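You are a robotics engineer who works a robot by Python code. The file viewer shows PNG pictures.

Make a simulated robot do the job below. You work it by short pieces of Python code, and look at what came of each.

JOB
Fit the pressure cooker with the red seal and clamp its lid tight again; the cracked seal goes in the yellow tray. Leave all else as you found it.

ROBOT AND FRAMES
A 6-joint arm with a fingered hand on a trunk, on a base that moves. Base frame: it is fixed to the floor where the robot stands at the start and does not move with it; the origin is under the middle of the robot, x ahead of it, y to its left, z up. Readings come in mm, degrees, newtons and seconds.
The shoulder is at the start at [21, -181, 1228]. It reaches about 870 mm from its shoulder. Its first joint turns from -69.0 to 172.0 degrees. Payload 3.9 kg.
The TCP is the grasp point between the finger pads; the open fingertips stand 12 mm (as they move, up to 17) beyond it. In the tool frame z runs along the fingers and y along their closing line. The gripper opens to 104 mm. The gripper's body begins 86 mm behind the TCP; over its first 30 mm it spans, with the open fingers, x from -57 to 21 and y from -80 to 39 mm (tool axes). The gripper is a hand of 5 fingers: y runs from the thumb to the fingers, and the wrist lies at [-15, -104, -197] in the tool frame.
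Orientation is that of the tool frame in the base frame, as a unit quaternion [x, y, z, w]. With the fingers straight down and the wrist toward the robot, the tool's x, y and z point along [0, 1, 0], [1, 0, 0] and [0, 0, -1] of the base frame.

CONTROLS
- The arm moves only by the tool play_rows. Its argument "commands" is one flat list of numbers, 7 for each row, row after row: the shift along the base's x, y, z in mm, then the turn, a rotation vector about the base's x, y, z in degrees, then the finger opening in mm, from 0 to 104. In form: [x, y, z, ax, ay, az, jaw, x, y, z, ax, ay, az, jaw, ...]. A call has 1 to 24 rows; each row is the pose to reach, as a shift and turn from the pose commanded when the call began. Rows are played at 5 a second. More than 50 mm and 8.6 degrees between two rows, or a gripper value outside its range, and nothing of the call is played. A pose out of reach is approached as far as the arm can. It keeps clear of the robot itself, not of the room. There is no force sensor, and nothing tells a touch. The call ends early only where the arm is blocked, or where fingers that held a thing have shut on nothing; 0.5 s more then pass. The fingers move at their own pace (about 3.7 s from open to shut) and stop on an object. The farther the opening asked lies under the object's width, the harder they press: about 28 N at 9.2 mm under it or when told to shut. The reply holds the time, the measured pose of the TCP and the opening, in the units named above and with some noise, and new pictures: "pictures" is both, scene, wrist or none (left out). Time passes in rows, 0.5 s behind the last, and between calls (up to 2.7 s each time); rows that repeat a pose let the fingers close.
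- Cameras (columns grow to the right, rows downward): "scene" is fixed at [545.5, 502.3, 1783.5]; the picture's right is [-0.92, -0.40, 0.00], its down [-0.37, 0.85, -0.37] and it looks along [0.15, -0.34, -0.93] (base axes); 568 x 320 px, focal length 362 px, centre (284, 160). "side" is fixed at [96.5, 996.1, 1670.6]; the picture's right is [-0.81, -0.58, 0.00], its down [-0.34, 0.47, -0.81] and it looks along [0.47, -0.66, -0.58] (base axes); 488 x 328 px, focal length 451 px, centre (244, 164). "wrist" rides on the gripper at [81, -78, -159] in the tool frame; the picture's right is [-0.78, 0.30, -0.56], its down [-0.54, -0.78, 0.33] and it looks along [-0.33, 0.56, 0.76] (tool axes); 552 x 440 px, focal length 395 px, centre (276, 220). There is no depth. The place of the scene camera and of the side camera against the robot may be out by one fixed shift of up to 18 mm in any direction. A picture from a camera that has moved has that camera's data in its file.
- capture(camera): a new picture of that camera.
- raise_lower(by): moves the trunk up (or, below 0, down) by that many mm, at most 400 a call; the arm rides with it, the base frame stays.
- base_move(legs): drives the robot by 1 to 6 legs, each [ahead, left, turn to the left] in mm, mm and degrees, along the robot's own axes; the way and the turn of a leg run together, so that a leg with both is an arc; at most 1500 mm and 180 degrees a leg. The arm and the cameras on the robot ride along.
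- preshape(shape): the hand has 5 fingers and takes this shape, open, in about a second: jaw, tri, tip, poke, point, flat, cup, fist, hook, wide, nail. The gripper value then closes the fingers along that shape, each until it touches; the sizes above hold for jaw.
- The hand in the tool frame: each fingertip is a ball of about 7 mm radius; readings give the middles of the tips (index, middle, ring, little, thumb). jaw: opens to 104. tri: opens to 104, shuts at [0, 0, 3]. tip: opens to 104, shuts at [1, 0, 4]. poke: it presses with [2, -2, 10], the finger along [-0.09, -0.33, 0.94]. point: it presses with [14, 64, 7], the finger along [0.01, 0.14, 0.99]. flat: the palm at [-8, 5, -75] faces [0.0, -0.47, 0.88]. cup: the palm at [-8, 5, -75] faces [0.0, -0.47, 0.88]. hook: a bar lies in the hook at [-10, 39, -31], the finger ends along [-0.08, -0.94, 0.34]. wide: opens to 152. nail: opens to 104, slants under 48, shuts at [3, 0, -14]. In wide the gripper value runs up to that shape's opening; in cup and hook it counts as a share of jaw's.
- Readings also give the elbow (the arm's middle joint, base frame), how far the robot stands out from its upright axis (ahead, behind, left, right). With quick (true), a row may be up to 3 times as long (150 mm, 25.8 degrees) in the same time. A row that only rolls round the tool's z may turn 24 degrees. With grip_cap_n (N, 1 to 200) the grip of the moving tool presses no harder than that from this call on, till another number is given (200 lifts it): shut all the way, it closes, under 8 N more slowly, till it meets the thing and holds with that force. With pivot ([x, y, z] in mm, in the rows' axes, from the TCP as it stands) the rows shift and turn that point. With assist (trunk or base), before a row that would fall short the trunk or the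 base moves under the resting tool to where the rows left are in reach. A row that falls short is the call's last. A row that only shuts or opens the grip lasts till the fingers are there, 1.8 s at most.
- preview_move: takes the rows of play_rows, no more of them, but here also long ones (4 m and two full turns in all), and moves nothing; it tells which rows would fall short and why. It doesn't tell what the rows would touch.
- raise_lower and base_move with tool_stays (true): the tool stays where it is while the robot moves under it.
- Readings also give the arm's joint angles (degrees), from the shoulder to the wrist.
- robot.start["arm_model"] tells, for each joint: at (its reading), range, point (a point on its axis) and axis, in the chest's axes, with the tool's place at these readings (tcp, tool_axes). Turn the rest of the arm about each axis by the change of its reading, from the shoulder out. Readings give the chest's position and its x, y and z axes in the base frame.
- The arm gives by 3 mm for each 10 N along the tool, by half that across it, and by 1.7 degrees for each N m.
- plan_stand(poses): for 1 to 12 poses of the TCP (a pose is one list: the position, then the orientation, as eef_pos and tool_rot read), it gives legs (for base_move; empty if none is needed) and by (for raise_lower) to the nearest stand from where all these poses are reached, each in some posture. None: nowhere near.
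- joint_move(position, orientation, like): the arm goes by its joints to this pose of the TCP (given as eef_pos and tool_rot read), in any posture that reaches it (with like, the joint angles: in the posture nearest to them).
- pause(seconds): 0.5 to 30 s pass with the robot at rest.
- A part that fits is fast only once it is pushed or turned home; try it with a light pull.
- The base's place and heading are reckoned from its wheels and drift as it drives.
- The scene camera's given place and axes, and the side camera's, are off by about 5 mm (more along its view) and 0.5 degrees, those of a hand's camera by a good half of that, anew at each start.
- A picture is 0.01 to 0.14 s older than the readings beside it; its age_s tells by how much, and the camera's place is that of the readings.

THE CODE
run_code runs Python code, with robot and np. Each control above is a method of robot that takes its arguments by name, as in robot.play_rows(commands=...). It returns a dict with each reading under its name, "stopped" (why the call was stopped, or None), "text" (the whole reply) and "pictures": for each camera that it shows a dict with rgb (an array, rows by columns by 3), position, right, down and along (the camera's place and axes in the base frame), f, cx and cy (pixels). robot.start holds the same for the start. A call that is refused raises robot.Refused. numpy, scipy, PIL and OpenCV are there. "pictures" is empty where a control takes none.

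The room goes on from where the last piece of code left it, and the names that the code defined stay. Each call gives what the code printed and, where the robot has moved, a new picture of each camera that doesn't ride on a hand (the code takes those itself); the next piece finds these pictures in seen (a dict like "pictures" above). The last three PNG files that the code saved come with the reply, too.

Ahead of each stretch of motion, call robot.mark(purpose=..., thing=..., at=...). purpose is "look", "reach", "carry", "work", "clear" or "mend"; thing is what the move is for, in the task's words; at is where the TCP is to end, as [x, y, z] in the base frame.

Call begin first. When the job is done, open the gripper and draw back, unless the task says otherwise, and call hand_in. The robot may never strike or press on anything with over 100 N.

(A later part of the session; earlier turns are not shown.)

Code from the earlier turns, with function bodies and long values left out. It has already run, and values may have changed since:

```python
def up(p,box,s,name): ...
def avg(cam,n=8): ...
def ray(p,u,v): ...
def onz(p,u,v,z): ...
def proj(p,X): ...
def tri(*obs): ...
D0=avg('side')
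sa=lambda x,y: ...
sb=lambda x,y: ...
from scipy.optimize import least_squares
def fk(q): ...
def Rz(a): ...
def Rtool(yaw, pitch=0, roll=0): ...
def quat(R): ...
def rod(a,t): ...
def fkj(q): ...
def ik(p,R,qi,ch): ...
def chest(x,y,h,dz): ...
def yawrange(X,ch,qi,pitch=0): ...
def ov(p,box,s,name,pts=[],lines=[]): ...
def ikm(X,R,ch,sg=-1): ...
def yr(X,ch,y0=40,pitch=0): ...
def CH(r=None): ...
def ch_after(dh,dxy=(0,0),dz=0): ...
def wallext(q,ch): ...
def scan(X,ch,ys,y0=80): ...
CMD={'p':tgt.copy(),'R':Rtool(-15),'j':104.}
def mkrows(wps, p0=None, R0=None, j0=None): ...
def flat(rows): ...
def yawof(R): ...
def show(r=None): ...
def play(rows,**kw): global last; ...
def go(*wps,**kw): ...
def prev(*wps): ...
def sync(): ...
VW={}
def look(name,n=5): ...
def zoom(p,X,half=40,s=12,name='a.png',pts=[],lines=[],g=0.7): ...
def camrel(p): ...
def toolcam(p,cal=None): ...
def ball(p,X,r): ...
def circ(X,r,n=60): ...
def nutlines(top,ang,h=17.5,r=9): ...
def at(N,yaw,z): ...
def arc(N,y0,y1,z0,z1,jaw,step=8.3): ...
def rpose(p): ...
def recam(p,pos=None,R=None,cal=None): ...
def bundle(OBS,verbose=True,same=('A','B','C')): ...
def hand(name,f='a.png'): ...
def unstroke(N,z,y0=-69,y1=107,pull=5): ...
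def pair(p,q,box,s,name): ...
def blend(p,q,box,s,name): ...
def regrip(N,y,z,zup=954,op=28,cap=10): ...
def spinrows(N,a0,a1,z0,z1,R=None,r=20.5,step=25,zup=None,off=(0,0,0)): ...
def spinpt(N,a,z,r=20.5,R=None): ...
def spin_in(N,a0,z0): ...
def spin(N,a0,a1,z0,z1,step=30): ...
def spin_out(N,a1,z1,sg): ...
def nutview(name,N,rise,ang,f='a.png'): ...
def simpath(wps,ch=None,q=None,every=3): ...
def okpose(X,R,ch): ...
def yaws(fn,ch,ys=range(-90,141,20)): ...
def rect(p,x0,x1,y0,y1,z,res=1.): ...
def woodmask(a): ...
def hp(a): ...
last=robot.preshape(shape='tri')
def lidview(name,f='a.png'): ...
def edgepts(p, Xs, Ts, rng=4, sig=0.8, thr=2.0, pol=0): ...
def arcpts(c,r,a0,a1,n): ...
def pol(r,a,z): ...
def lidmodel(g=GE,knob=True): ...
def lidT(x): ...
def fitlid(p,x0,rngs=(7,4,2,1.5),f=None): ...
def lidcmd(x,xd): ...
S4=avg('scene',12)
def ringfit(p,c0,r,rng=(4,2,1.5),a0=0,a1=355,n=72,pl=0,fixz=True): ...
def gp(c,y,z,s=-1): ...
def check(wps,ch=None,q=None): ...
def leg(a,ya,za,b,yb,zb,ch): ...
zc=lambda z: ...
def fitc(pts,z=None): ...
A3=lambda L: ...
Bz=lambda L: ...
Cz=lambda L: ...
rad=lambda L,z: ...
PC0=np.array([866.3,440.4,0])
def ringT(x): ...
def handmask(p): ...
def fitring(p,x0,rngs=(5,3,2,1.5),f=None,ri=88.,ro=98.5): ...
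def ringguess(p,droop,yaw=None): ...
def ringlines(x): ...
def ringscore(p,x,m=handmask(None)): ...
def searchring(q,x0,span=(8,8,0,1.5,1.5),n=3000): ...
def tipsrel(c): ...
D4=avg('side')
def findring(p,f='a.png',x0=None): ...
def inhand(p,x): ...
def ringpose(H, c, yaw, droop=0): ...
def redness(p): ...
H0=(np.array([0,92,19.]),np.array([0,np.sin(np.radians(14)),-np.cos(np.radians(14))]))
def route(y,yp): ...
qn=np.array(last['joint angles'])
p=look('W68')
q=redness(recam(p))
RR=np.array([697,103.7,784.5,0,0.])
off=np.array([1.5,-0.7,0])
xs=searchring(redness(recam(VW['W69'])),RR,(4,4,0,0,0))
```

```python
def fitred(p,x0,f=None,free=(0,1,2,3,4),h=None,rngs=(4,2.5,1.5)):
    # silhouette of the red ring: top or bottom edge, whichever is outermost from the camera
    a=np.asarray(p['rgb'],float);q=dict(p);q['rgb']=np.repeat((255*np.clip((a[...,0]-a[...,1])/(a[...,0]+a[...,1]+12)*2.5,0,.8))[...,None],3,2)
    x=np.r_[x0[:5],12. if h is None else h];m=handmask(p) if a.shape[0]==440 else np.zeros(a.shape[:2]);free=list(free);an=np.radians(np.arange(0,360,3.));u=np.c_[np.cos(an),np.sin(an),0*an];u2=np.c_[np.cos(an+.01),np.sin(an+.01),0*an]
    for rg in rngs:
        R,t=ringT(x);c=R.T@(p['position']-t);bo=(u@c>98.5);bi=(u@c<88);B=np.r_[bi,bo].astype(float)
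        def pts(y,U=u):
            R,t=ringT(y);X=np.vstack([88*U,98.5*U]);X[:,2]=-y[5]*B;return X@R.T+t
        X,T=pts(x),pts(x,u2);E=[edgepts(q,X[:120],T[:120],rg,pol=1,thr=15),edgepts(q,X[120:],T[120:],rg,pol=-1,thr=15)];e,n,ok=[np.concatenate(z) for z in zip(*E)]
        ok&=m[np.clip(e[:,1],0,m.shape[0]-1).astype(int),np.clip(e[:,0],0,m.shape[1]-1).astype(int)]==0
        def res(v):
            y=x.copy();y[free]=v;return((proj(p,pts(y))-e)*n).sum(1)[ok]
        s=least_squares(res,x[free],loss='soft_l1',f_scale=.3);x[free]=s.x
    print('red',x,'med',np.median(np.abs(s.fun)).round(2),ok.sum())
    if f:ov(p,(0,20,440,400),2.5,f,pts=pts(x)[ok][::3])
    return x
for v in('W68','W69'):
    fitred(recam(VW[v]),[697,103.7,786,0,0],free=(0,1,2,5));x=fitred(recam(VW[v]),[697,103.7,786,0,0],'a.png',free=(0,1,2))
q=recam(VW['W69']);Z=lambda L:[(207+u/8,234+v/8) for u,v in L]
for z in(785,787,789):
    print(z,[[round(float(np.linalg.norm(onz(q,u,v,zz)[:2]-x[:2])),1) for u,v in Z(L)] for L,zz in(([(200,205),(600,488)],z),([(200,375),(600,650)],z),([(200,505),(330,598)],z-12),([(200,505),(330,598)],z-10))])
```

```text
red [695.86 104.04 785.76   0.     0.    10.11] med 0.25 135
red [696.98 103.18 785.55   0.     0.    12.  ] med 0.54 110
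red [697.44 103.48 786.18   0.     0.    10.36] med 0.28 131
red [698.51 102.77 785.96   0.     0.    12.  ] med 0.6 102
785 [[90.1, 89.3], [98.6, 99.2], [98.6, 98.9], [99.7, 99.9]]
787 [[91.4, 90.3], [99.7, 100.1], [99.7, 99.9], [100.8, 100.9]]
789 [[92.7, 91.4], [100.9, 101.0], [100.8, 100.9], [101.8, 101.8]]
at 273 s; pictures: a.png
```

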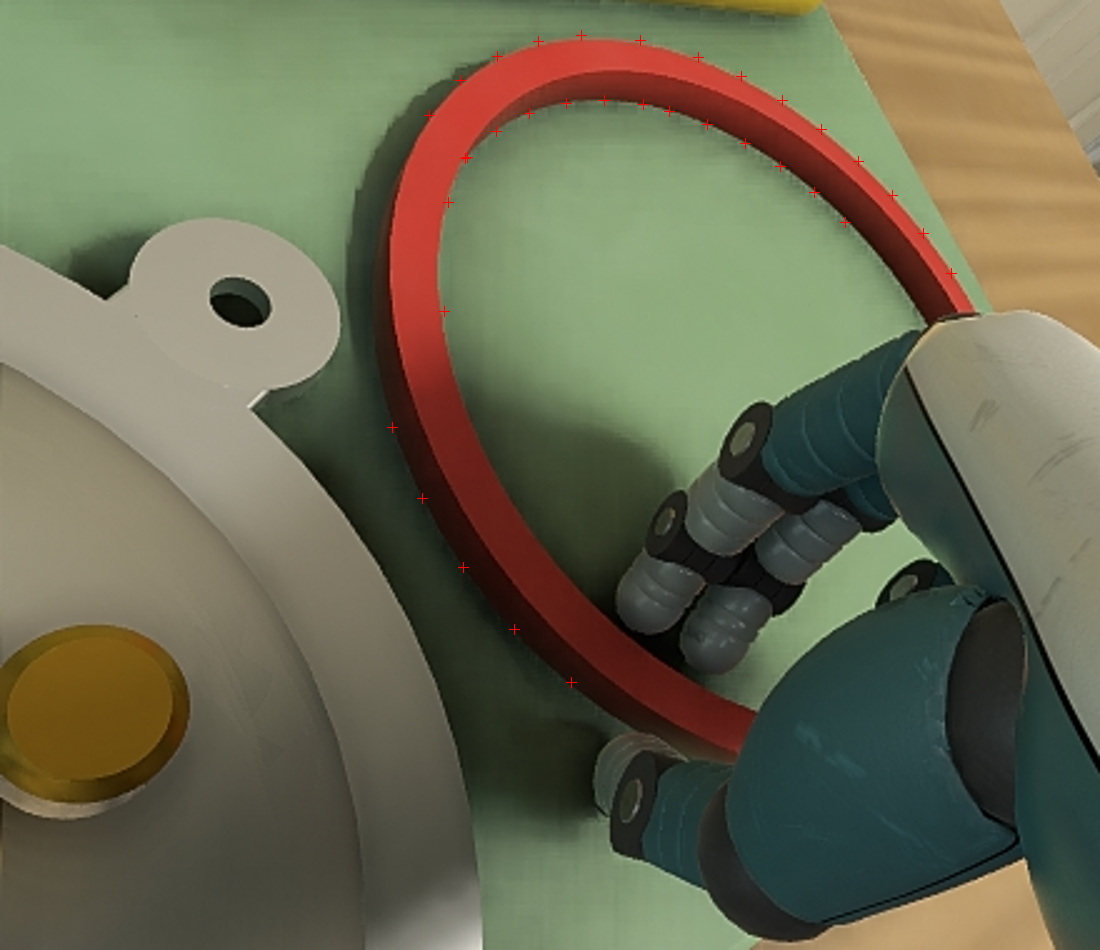

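```python
go((CMD['p']+[-0.7,0,1.2],Rtool(-42,4.5),0),(None,None,0),(None,None,0),(None,None,0),(None,None,0),grip_cap_n=22);tipsrel(RR)
hand('W70','b.png')
robot.mark(purpose='carry',thing='red seal',at=gp(PC0,55,912).tolist())
go((CMD['p']+[0,0,14],Rtool(-42,14),None,2.5))
p=look('W71');q=redness(recam(p));xs=searchring(q,[697,103.5,795,1.5,1.5],(8,8,7,3,3));xr=fitred(recam(p),xs,'a.png',h=10.2);hand('W71b','c.png');
```

```text
t 275.0 pos [629.2, 168.3, 787.2] yaw -42.0 tilt [ 3.37 -2.51] open 2.0 q [-26.4, 15.8, 0.0, 103.3, -27.9, -77.2, 96.6] stopped None 
   tips [[9.3, 6.6, 4.2], [-13.0, 5.4, 3.6], [-24.3, -7.5, -61.1], [-35.9, -7.9, -67.2], [-1.3, -11.6, 3.0]]
r,z [(87.5, 783.6), (88.6, 783.9), (105.0, 783.4)] read-cmd [0.88 2.74 3.  ]
box (207, 234, 327, 354) scale 8
t 276.7 pos [626.4, 168.7, 797.7] yaw -41.8 tilt [10.3  -8.85] open 1.5 q [-26.4, 10.7, 0.0, 100.6, -42.9, -75.8, 99.5] stopped None 
   tips [[9.3, 6.6, 4.2], [-9.6, 9.5, 5.6], [-24.7, -4.2, -65.9], [-37.1, -4.9, -71.6], [-3.1, -9.4, 1.5]]
search [708.57 113.89 791.86  -0.9   -0.6 ] 3995
red [702.93 117.68 796.54   0.47   0.01  10.2 ] med 0.24 119
box (207, 234, 327, 354) scale 8
at 277 s; pictures: scene, side, b.png, a.png, c.png
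```

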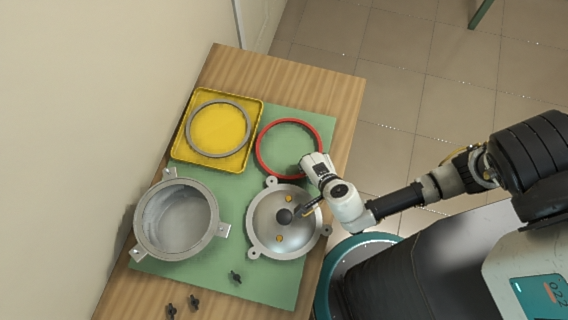

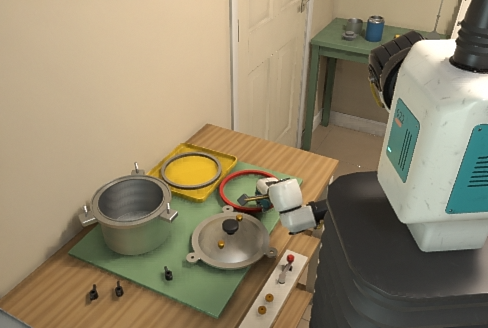

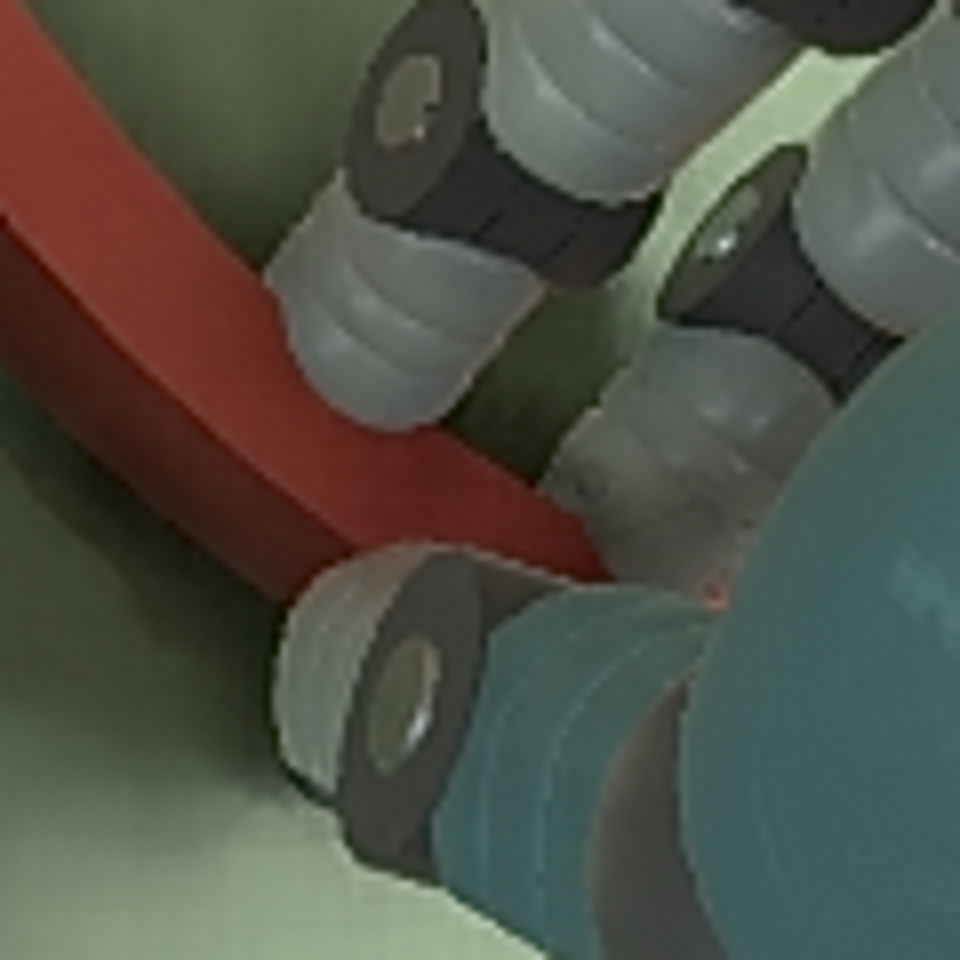

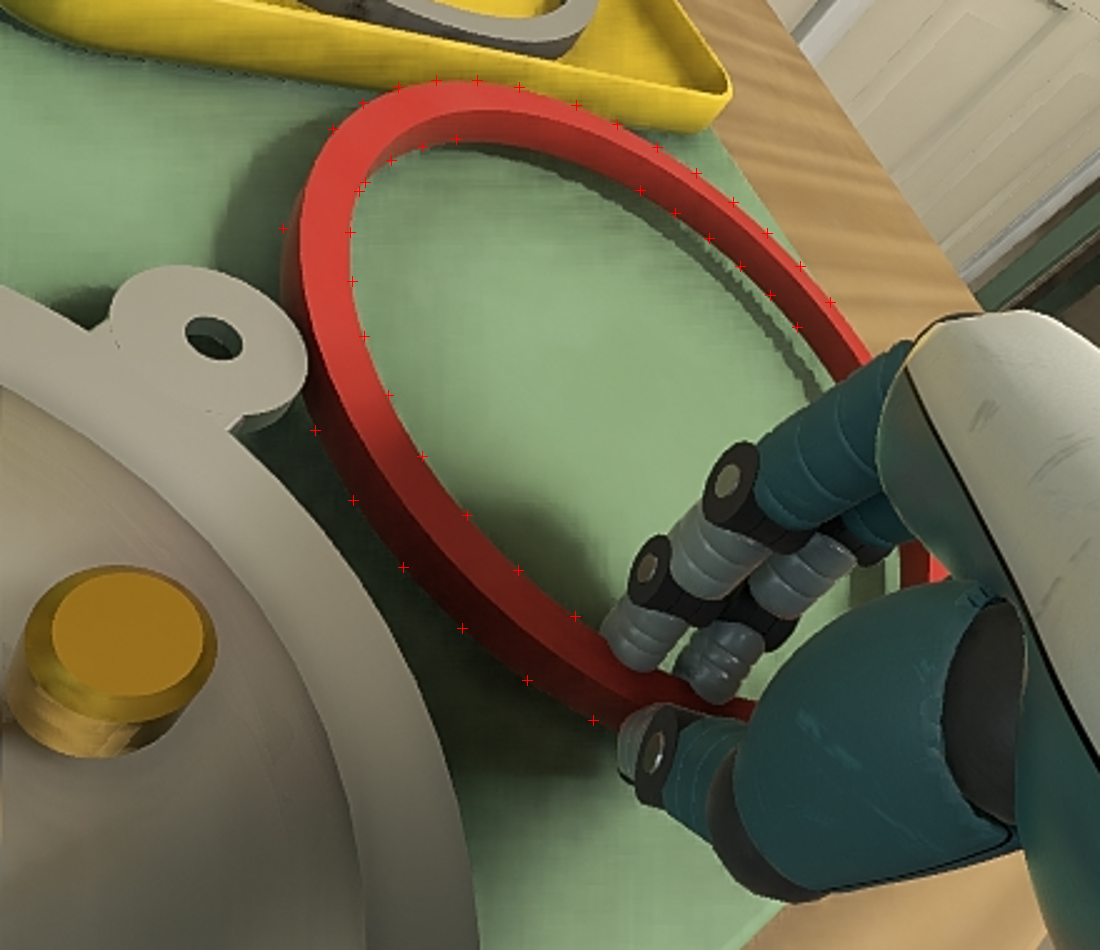

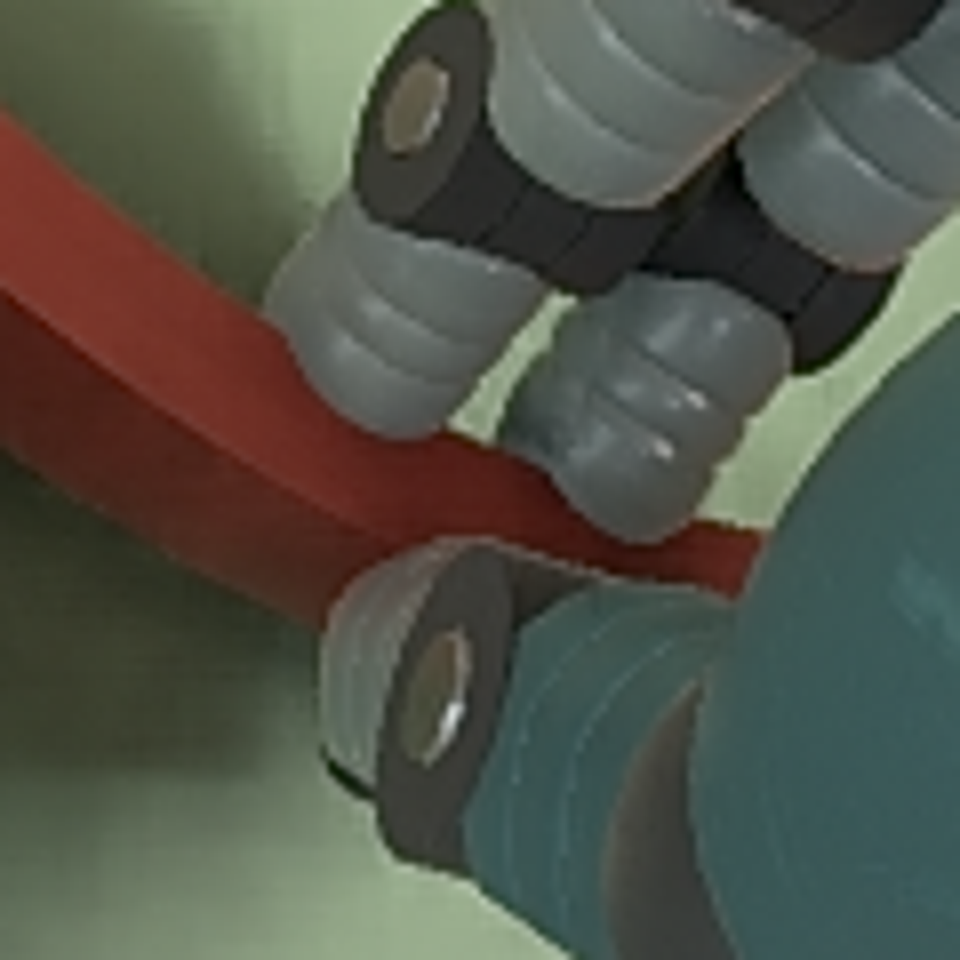

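```python
def redrep(name,xprev=None,pprev=None,f='a.png'):
    p=VW[name];q=recam(p)
    if pprev is not None:
        H=inhand(VW[pprev],xprev);pos,R=rpose(p);n=R@H[1];x0=np.r_[pos+R@H[0],np.degrees([-n[1],n[0]])]
    else:x0=xprev
    xs=searchring(redness(q),x0[:5],(12,12,5,3,3));xa=fitred(q,xs,None,h=10.2,rngs=(6,4,2.5,1.5));x=fitred(q,xa,f,h=10.2)
    H=inhand(p,x);R,t=ringT(x);pos,Rt=rpose(p);tp=(pos+np.array(p['r']['fingertips'])@Rt.T-t)@R
    print('in hand',H[0],'sag',np.degrees(H[1][:2]),'tips z',tp[[0,1,4],2],'r',np.hypot(*tp[[0,1,4],:2].T));return x
xr=redrep('W71',xr)
go((CMD['p']+[2,-4,32],None,None,5))
look('W72');xr=redrep('W72',xr,'W71');zoom(toolcam(VW['W72']),[0,0,0],60,8,'c.png');
```

```text
search [704.85 116.61 795.44  -0.17   0.05] 3961
red [702.99 117.61 796.46   0.47  -0.04  10.2 ] med 0.26 121
red [702.92 117.69 796.55   0.47   0.01  10.2 ] med 0.25 119
in hand [13.11 88.11 22.86] sag [-0.14 13.98] tips z [-1.77 -2.38 -3.03] r [ 83.69  83.6  101.09]
t 278.6 pos [629.4, 164.1, 831.5] yaw -41.8 tilt [10.21 -8.9 ] open 1.0 q [-27.8, 13.0, 0.0, 107.6, -40.0, -80.5, 96.3] stopped None 
   tips [[9.3, 6.6, 4.2], [-9.6, 9.5, 5.6], [-24.7, -4.2, -65.9], [-37.1, -4.9, -71.6], [-1.2, -9.0, 3.8]]
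search [710.53 104.46 825.62  -1.14  -2.03] 3458
red [704.56 108.57 830.15   0.16  -1.31  10.2 ] med 0.48 137
red [704.67 108.49 830.06   0.14  -1.32  10.2 ] med 0.46 137
in hand [ 8.82 90.14 23.6 ] sag [-0.86 12.77] tips z [ 0.28 -0.15 -2.65] r [ 85.76  84.65 101.56]
box (207, 234, 327, 354) scale 8
at 279 s; pictures: scene, side, a.png, c.png
```

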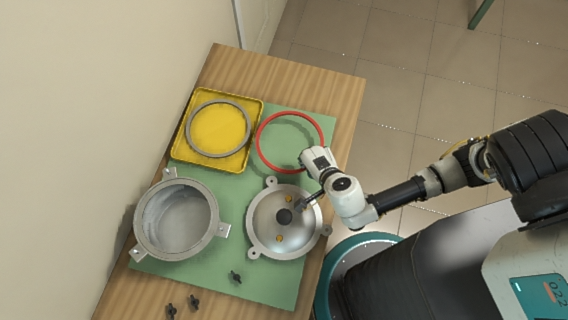

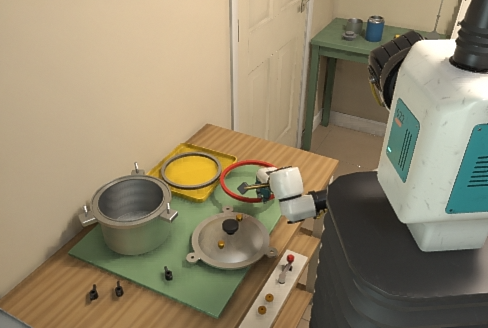

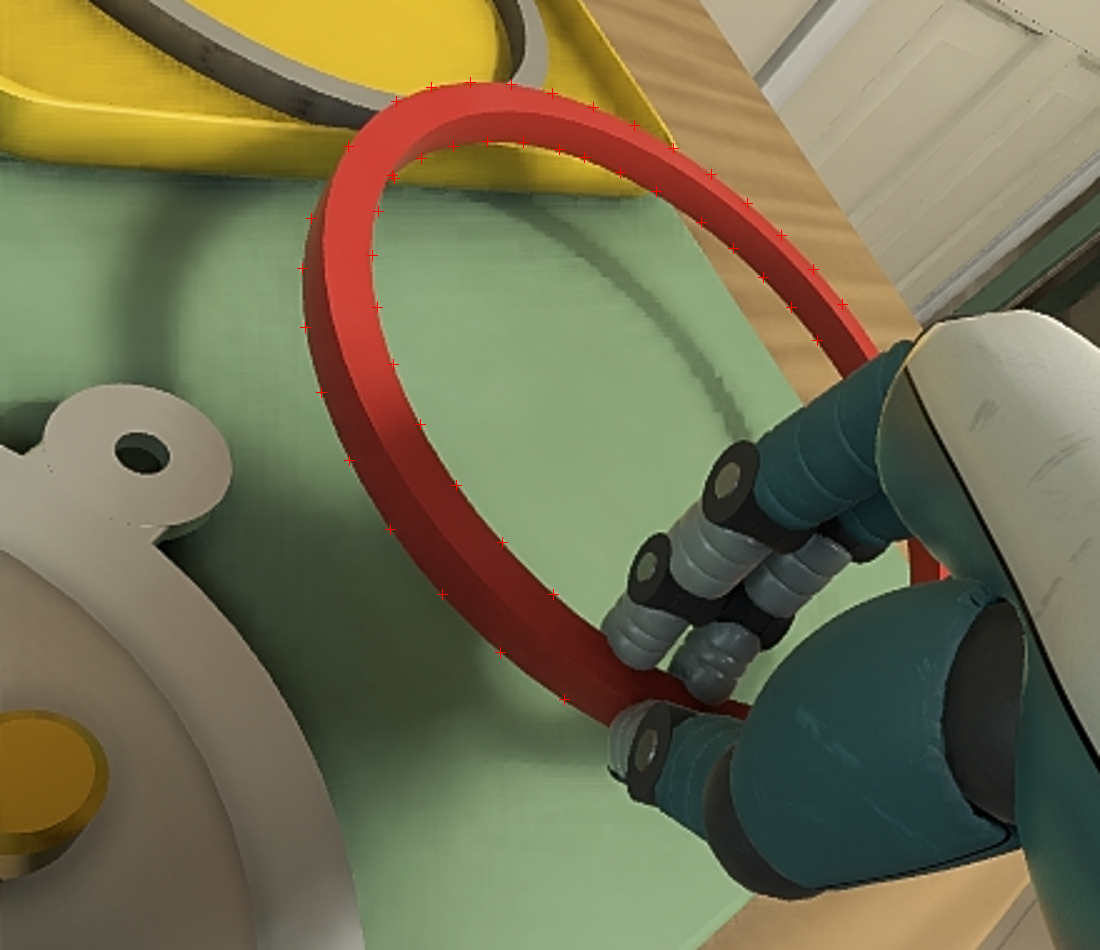

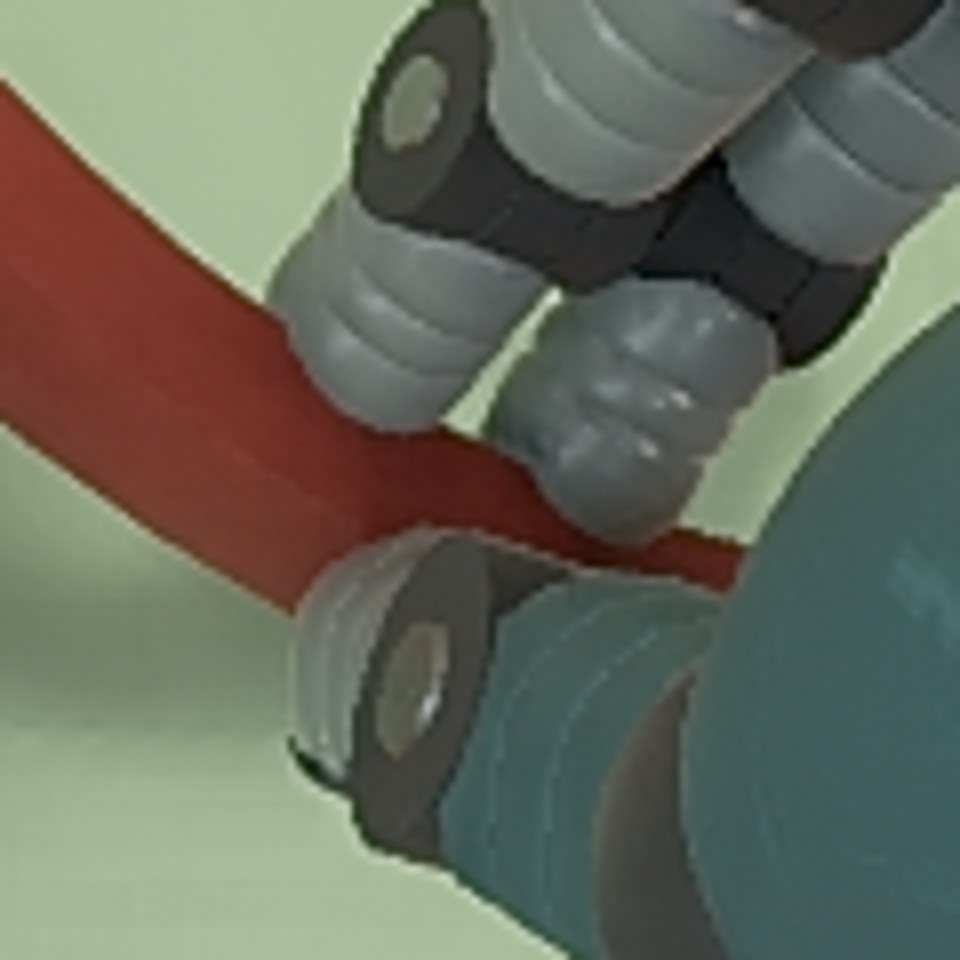

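```python
H=inhand(VW['W72'],xr)
wp=[(*ringpose(H,[740,125,890],-42,0),None,16,6),(*ringpose(H,[825,175,950],-32,0),None,22,6),(*ringpose(H,[875,295,970],8,0),None,24,6),(*ringpose(H,[868,420,968],50,0),None,22,6),(*ringpose(H,[866,440,955],55,0),None,12,4)]
print(check(wp,q=np.array(last['joint angles'])));prev(*wp)
go(*wp)
look('W73');xr=redrep('W73',xr,'W72');zoom(toolcam(VW['W73']),[0,0,0],60,8,'c.png');print(last['eef_pos']-CMD['p'])
```

```text
err 0 marg 21 sv 54 q2 14..48
every row is in reach
fingertips at the last pose, as now bent (base frame): [[816.0, 371.0, 955.0], [832.0, 362.0, 955.0], [828.0, 330.0, 1021.0], [837.0, 322.0, 1026.0], [815.0, 351.0, 952.0]]
t 285.8 pos [819.5, 360.3, 958.1] yaw 54.9 tilt [8.05 9.99] open 0.8 q [1.0, 44.3, 0.0, 103.5, 48.8, -50.7, -6.0] stopped None 
   tips [[8.7, 5.5, 3.1], [-6.5, 7.7, 4.9], [-24.7, -4.2, -65.9], [-37.1, -4.9, -71.6], [-1.8, -11.2, 3.0]]
search [856.88 451.51 956.59   4.53  -3.05] 3662
red [852.7  444.49 962.79   2.57  -1.94  10.2 ] med 0.5 150
red [852.73 444.55 962.72   2.6   -1.93  10.2 ] med 0.48 150
in hand [21.15 86.92 14.85] sag [-0.77  9.62] tips z [-1.92 -3.12 -4.48] r [ 83.18  84.44 101.36]
box (207, 234, 327, 354) scale 8
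[-0.24  1.6   0.06]
at 286 s; pictures: scene, side, a.png, c.png
```

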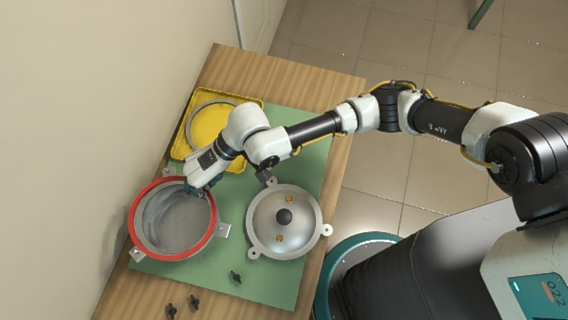

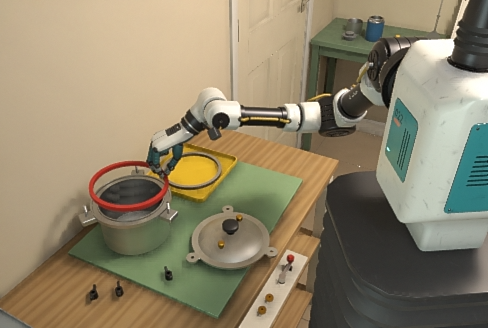

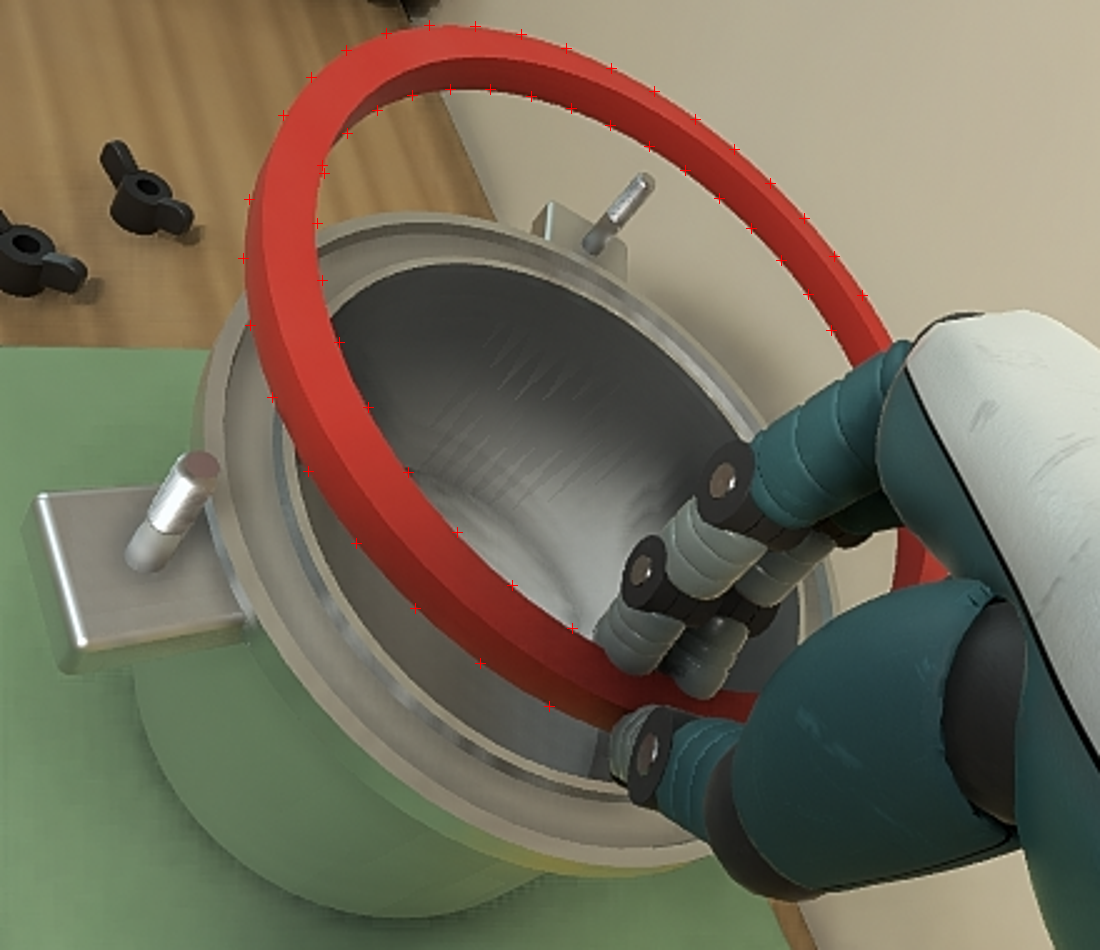

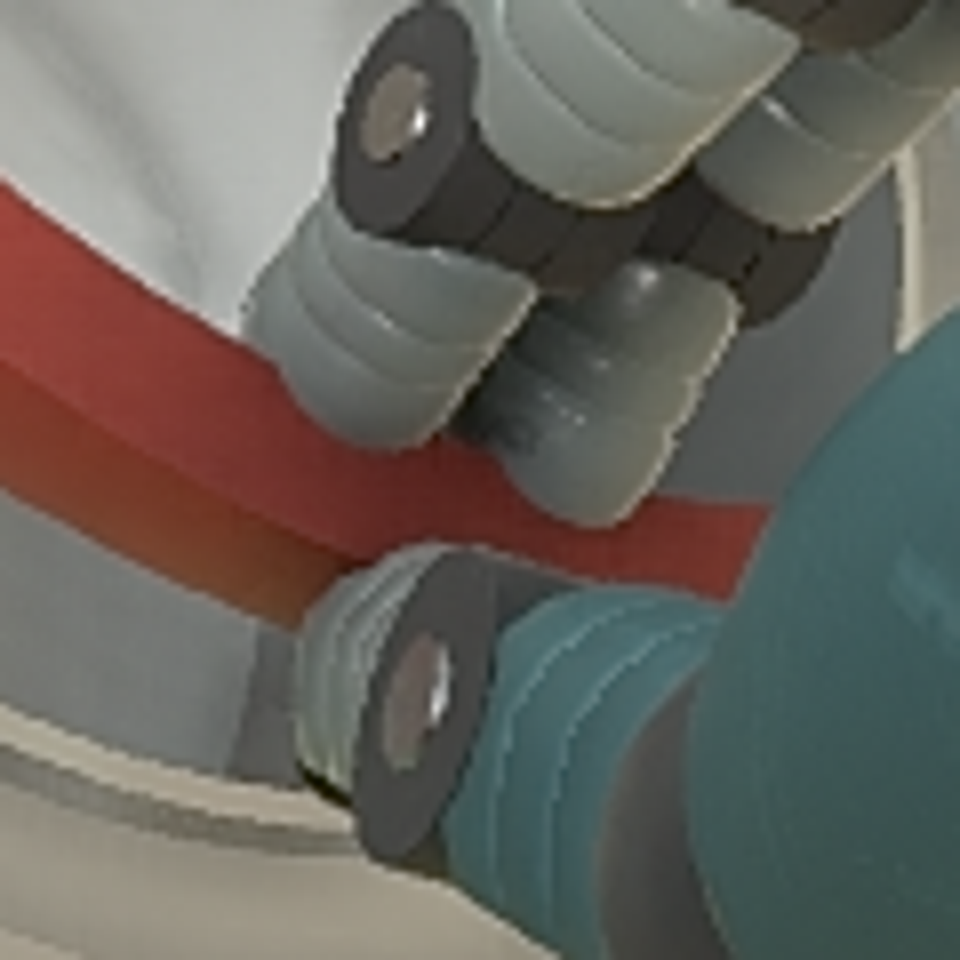

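```python
an=np.radians(np.arange(0,360,3.));U1=np.c_[np.cos(an),np.sin(an),0*an];U2=np.c_[np.cos(an+.01),np.sin(an+.01),0*an]
def fitred2(cams,x0,free=(0,1,2,3,4),rngs=(2.5,1.5,1.2),ws=None):
    x=np.array(x0,float);free=list(free);ws=ws or [1]*len(cams);dil=np.zeros(len(cams))
    for rg in rngs:
        D=[]
        for p in cams:
            a=np.asarray(p['rgb'],float);wr=a.shape[0]==440;q=p
            if not wr:q=dict(p);q['rgb']=np.repeat((a[...,0]-a[...,1])[...,None],3,2)
            R,t=ringT(x);c=R.T@(p['position']-t);B=np.r_[U1@c<88,U1@c>98.5].astype(float)
            def pts(y,U,B=B):
                R,t=ringT(y);X=np.vstack([88*U,98.5*U]);X[:,2]=-y[5]*B;return X@R.T+t
            X,T=pts(x,U1),pts(x,U2)
            if wr:
                e,n,ok=edgepts(q,X,T,rg,sig=.6,thr=5);ok&=handmask(p)[np.clip(e[:,1],0,439).astype(int),np.clip(e[:,0],0,551).astype(int)]==0
            else:
                e,n,ok=[np.concatenate(z) for z in zip(edgepts(q,X[:120],T[:120],rg,sig=.4,pol=1,thr=22),edgepts(q,X[120:],T[120:],rg,sig=.4,pol=-1,thr=22))]
            D.append((p,pts,e,n,ok))
        sg=np.r_[-np.ones(120),np.ones(120)]
        def res(v):
            y=x.copy();y[free]=v[:len(free)]
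            return np.concatenate([w*((((proj(p,pts(y,U1))-e)*n).sum(1)+sg*d)[ok]) for (p,pts,e,n,ok),w,d in zip(D,ws,v[len(free):])])
        s=least_squares(res,np.r_[x[free],dil],loss='soft_l1',f_scale=.2);x[free]=s.x[:len(free)];dil=s.x[len(free):]
    print('red2',x,'dil',dil,'med',np.median(np.abs(s.fun)).round(2),[int(d[4].sum()) for d in D]);return x
for v in('W68','W69'):x=fitred2([recam(VW[v])],[696.5,103.7,786,0,0,10.2],free=range(6))
xw=fitred2([recam(VW['W73'])],xr,free=range(6))
def shifted(p,d):
    q=dict(p);q.pop('g',None);q['position']=p['position']+d;return q
DS,DD=[np.r_[PC0[:2]-searchring(shifted(p,np.array([0,0,-3.])),[870,425,907,0,0],(8,8,0,0,0))[:2],-3] for p in(S4,D4)];print(DS,DD)
def fixedcams(n=6): return [shifted(avg('scene',n),DS),shifted(avg('side',n),DD)]
F=fixedcams();xf=fitred2(F,xw);xa=fitred2([recam(VW['W73'])]+F,xw)
q=recam(VW['W73']);print(onz(q,200/2.5,20+465/2.5,930.6),onz(q,646/2.5,20+181/2.5,930.6))
```

```text
red2 [696.07 103.84 786.    -0.39   0.13  11.91] dil [-0.56] med 0.08 [97]
red2 [697.46 103.53 786.82  -0.33   0.3   11.93] dil [-0.57] med 0.09 [78]
red2 [853.05 445.26 963.19   2.43  -2.29  12.26] dil [-0.68] med 0.05 [43]
search [870.15 424.   907.     0.     0.  ] 4437
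search [877.72 431.51 907.     0.     0.  ] 663
[-3.85 16.4  -3.  ] [-11.42   8.89  -3.  ]
red2 [851.66 446.29 962.9    5.75  -4.81  12.26] dil [-0.22 -0.08] med 0.24 [175, 86]
red2 [853.56 446.79 961.88   2.65  -2.65  12.26] dil [-0.6  -0.27 -0.19] med 0.2 [95, 158, 56]
[749.36 420.44 930.6 ] [907.89 549.37 930.6 ]
at 286 s; pictures: none, as the robot has not moved
```

```python
s=least_squares(lambda d:np.r_[(proj(shifted(D0,d),np.array([[748,421.4,930.6],[942.6,347.4,930.6],[908.8,552.4,930.6]]))-np.array([[586,315],[394,77],[88,340]])/6-[70,150]).ravel(),(d-DS)*.05],DS);DD=s.x;print(DD,s.fun)
H=inhand(VW['W73'],xw);off=np.array([0,-0.5,0])
go((*ringpose(H,np.array([866.5,440.5,950])+off,53,0),None,8,3),(*ringpose(H,np.array([866.5,440.5,921])+off,53,1),None,6))
def redrep2(name,xprev,pprev,f='a.png'):
    x=redrep(name,xprev,pprev,f);x[5]=12;q=recam(VW[name]);xw=fitred2([q],x);F=fixedcams();fitred2(F,xw,free=(0,1));xa=fitred2([q]+F,xw);return xw,xa
look('W74');xw,xa=redrep2('W74',xw,'W73');print(last['eef_pos']-CMD['p'])
S5=avg('scene');up(S5,(120,155,240,275),8,'b.png')
```

```text
[-8.42 18.07  2.23] [ 0.28  0.36  0.03  0.06 -0.29 -0.42 -0.23  0.08  0.26]
t 287.7 pos [829.5, 357.9, 922.8] yaw 53.2 tilt [5.67 6.55] open 2.9 q [5.9, 38.7, 0.0, 95.8, 46.3, -55.2, -10.7] stopped None 
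   tips [[6.3, 7.1, 3.7], [-10.7, 8.5, 2.9], [-24.7, -4.2, -65.9], [-37.1, -4.9, -71.6], [-0.2, -9.8, 3.8]]
search [878.98 426.51 922.78  -3.53  -0.3 ] 2554
red [882.1  431.67 923.47  -4.02  -6.08  10.2 ] med 0.41 130
red [882.19 431.81 923.32  -3.99  -6.11  10.2 ] med 0.41 129
in hand [ 2.13 89.79 13.13] sag [6.64 8.1 ] tips z [-1.94 -2.93 -5.18] r [83.3  82.88 99.92]
red2 [882.13 431.97 923.69  -4.06  -6.44  12.  ] dil [-0.59] med 0.08 [93]
red2 [883.92 433.26 923.69  -4.06  -6.44  12.  ] dil [-0.24  0.12] med 0.19 [165, 118]
red2 [883.1  433.26 922.85  -4.16  -6.53  12.  ] dil [-0.5  -0.18  0.5 ] med 0.16 [100, 170, 105]
[-0.48  1.76  0.34]
at 288 s; pictures: scene, side, a.png, b.png
```

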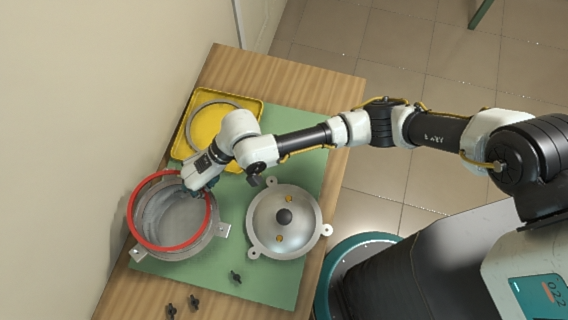

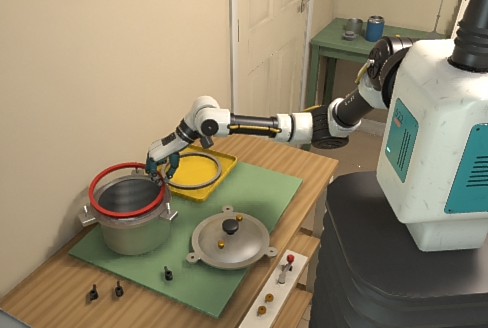

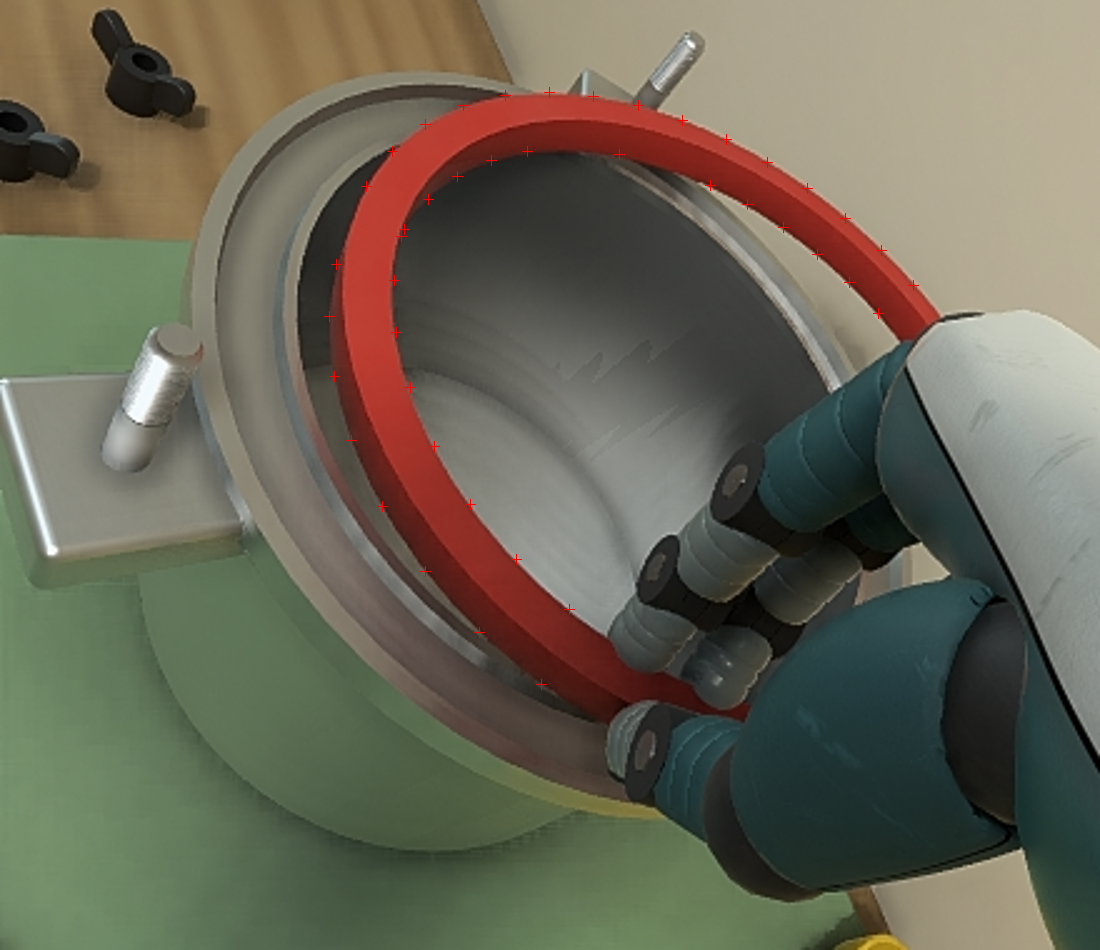

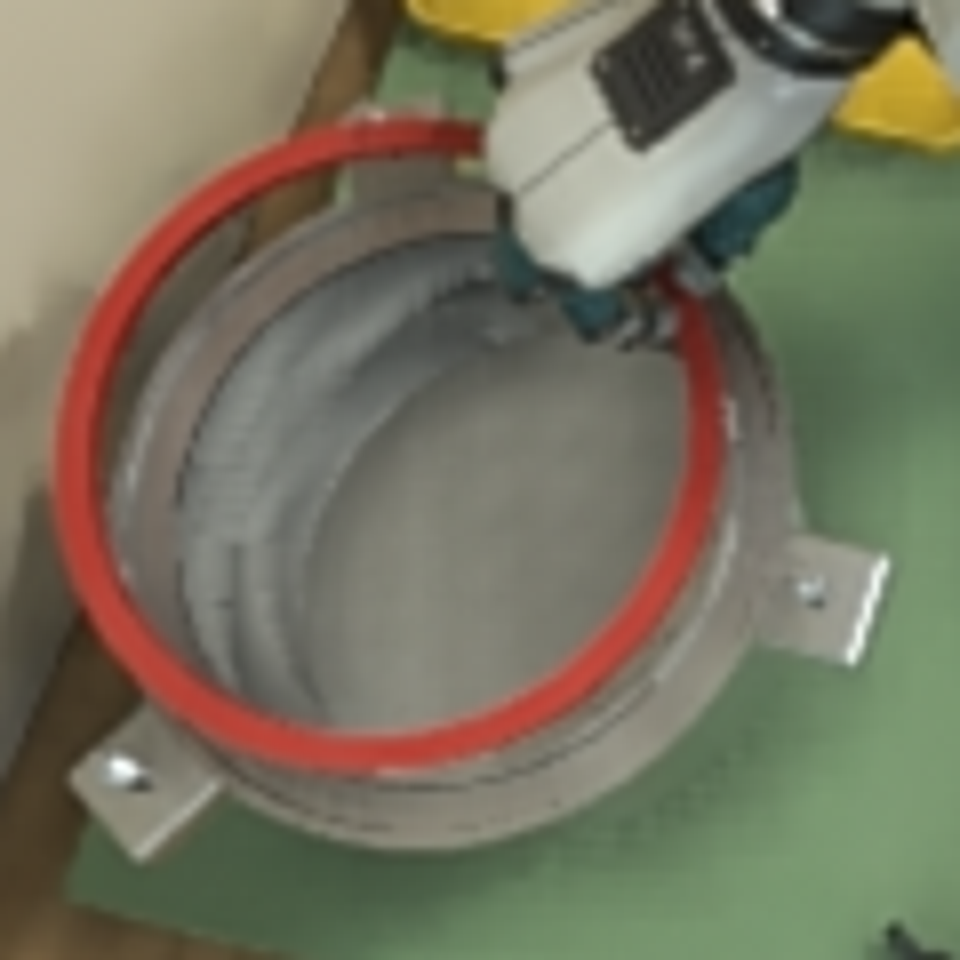

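```python
P0=CMD['p'].copy()
go((P0+[0,0,-2],Rtool(63,9),0,3,3),(P0+[0,0,-8],Rtool(64,8),0,3,3),grip_cap_n=12)
look('W75');xw,xa=redrep2('W75',[866.5,440.5,913,0,0],None);print(last['eef_pos']-CMD['p'])
S5=avg('scene');up(S5,(120,155,240,275),8,'b.png')
```

```text
t 289.5 pos [829.7, 359.0, 914.5] yaw 63.8 tilt [3.54 7.15] open 1.4 q [9.2, 40.2, 0.0, 90.5, 58.9, -58.2, -26.8] stopped None 
   tips [[9.2, 8.2, 3.6], [-6.9, 7.2, 3.6], [-24.7, -4.2, -65.9], [-37.1, -4.9, -71.6], [0.2, -11.8, 2.8]]
search [871.37 438.12 914.85  -1.31  -0.38] 3383
red [872.38 437.45 914.01  -0.59   0.02  10.2 ] med 0.17 107
red [872.43 437.54 913.92  -0.56   0.    10.2 ] med 0.16 106
in hand [-3.78 88.37 13.02] sag [0.23 8.48] tips z [-2.49 -2.71 -4.7 ] r [ 81.72  81.73 100.66]
red2 [872.34 437.96 913.97  -0.7   -0.28  12.  ] dil [-0.47] med 0.12 [84]
red2 [873.65 439.04 913.97  -0.7   -0.28  12.  ] dil [-0.24 -0.15] med 0.19 [153, 122]
red2 [873.02 439.09 913.69  -1.    -0.34  12.  ] dil [-0.38 -0.3   0.08] med 0.16 [82, 171, 110]
[-0.28  2.86  0.04]
at 289 s; pictures: scene, side, a.png, b.png
```

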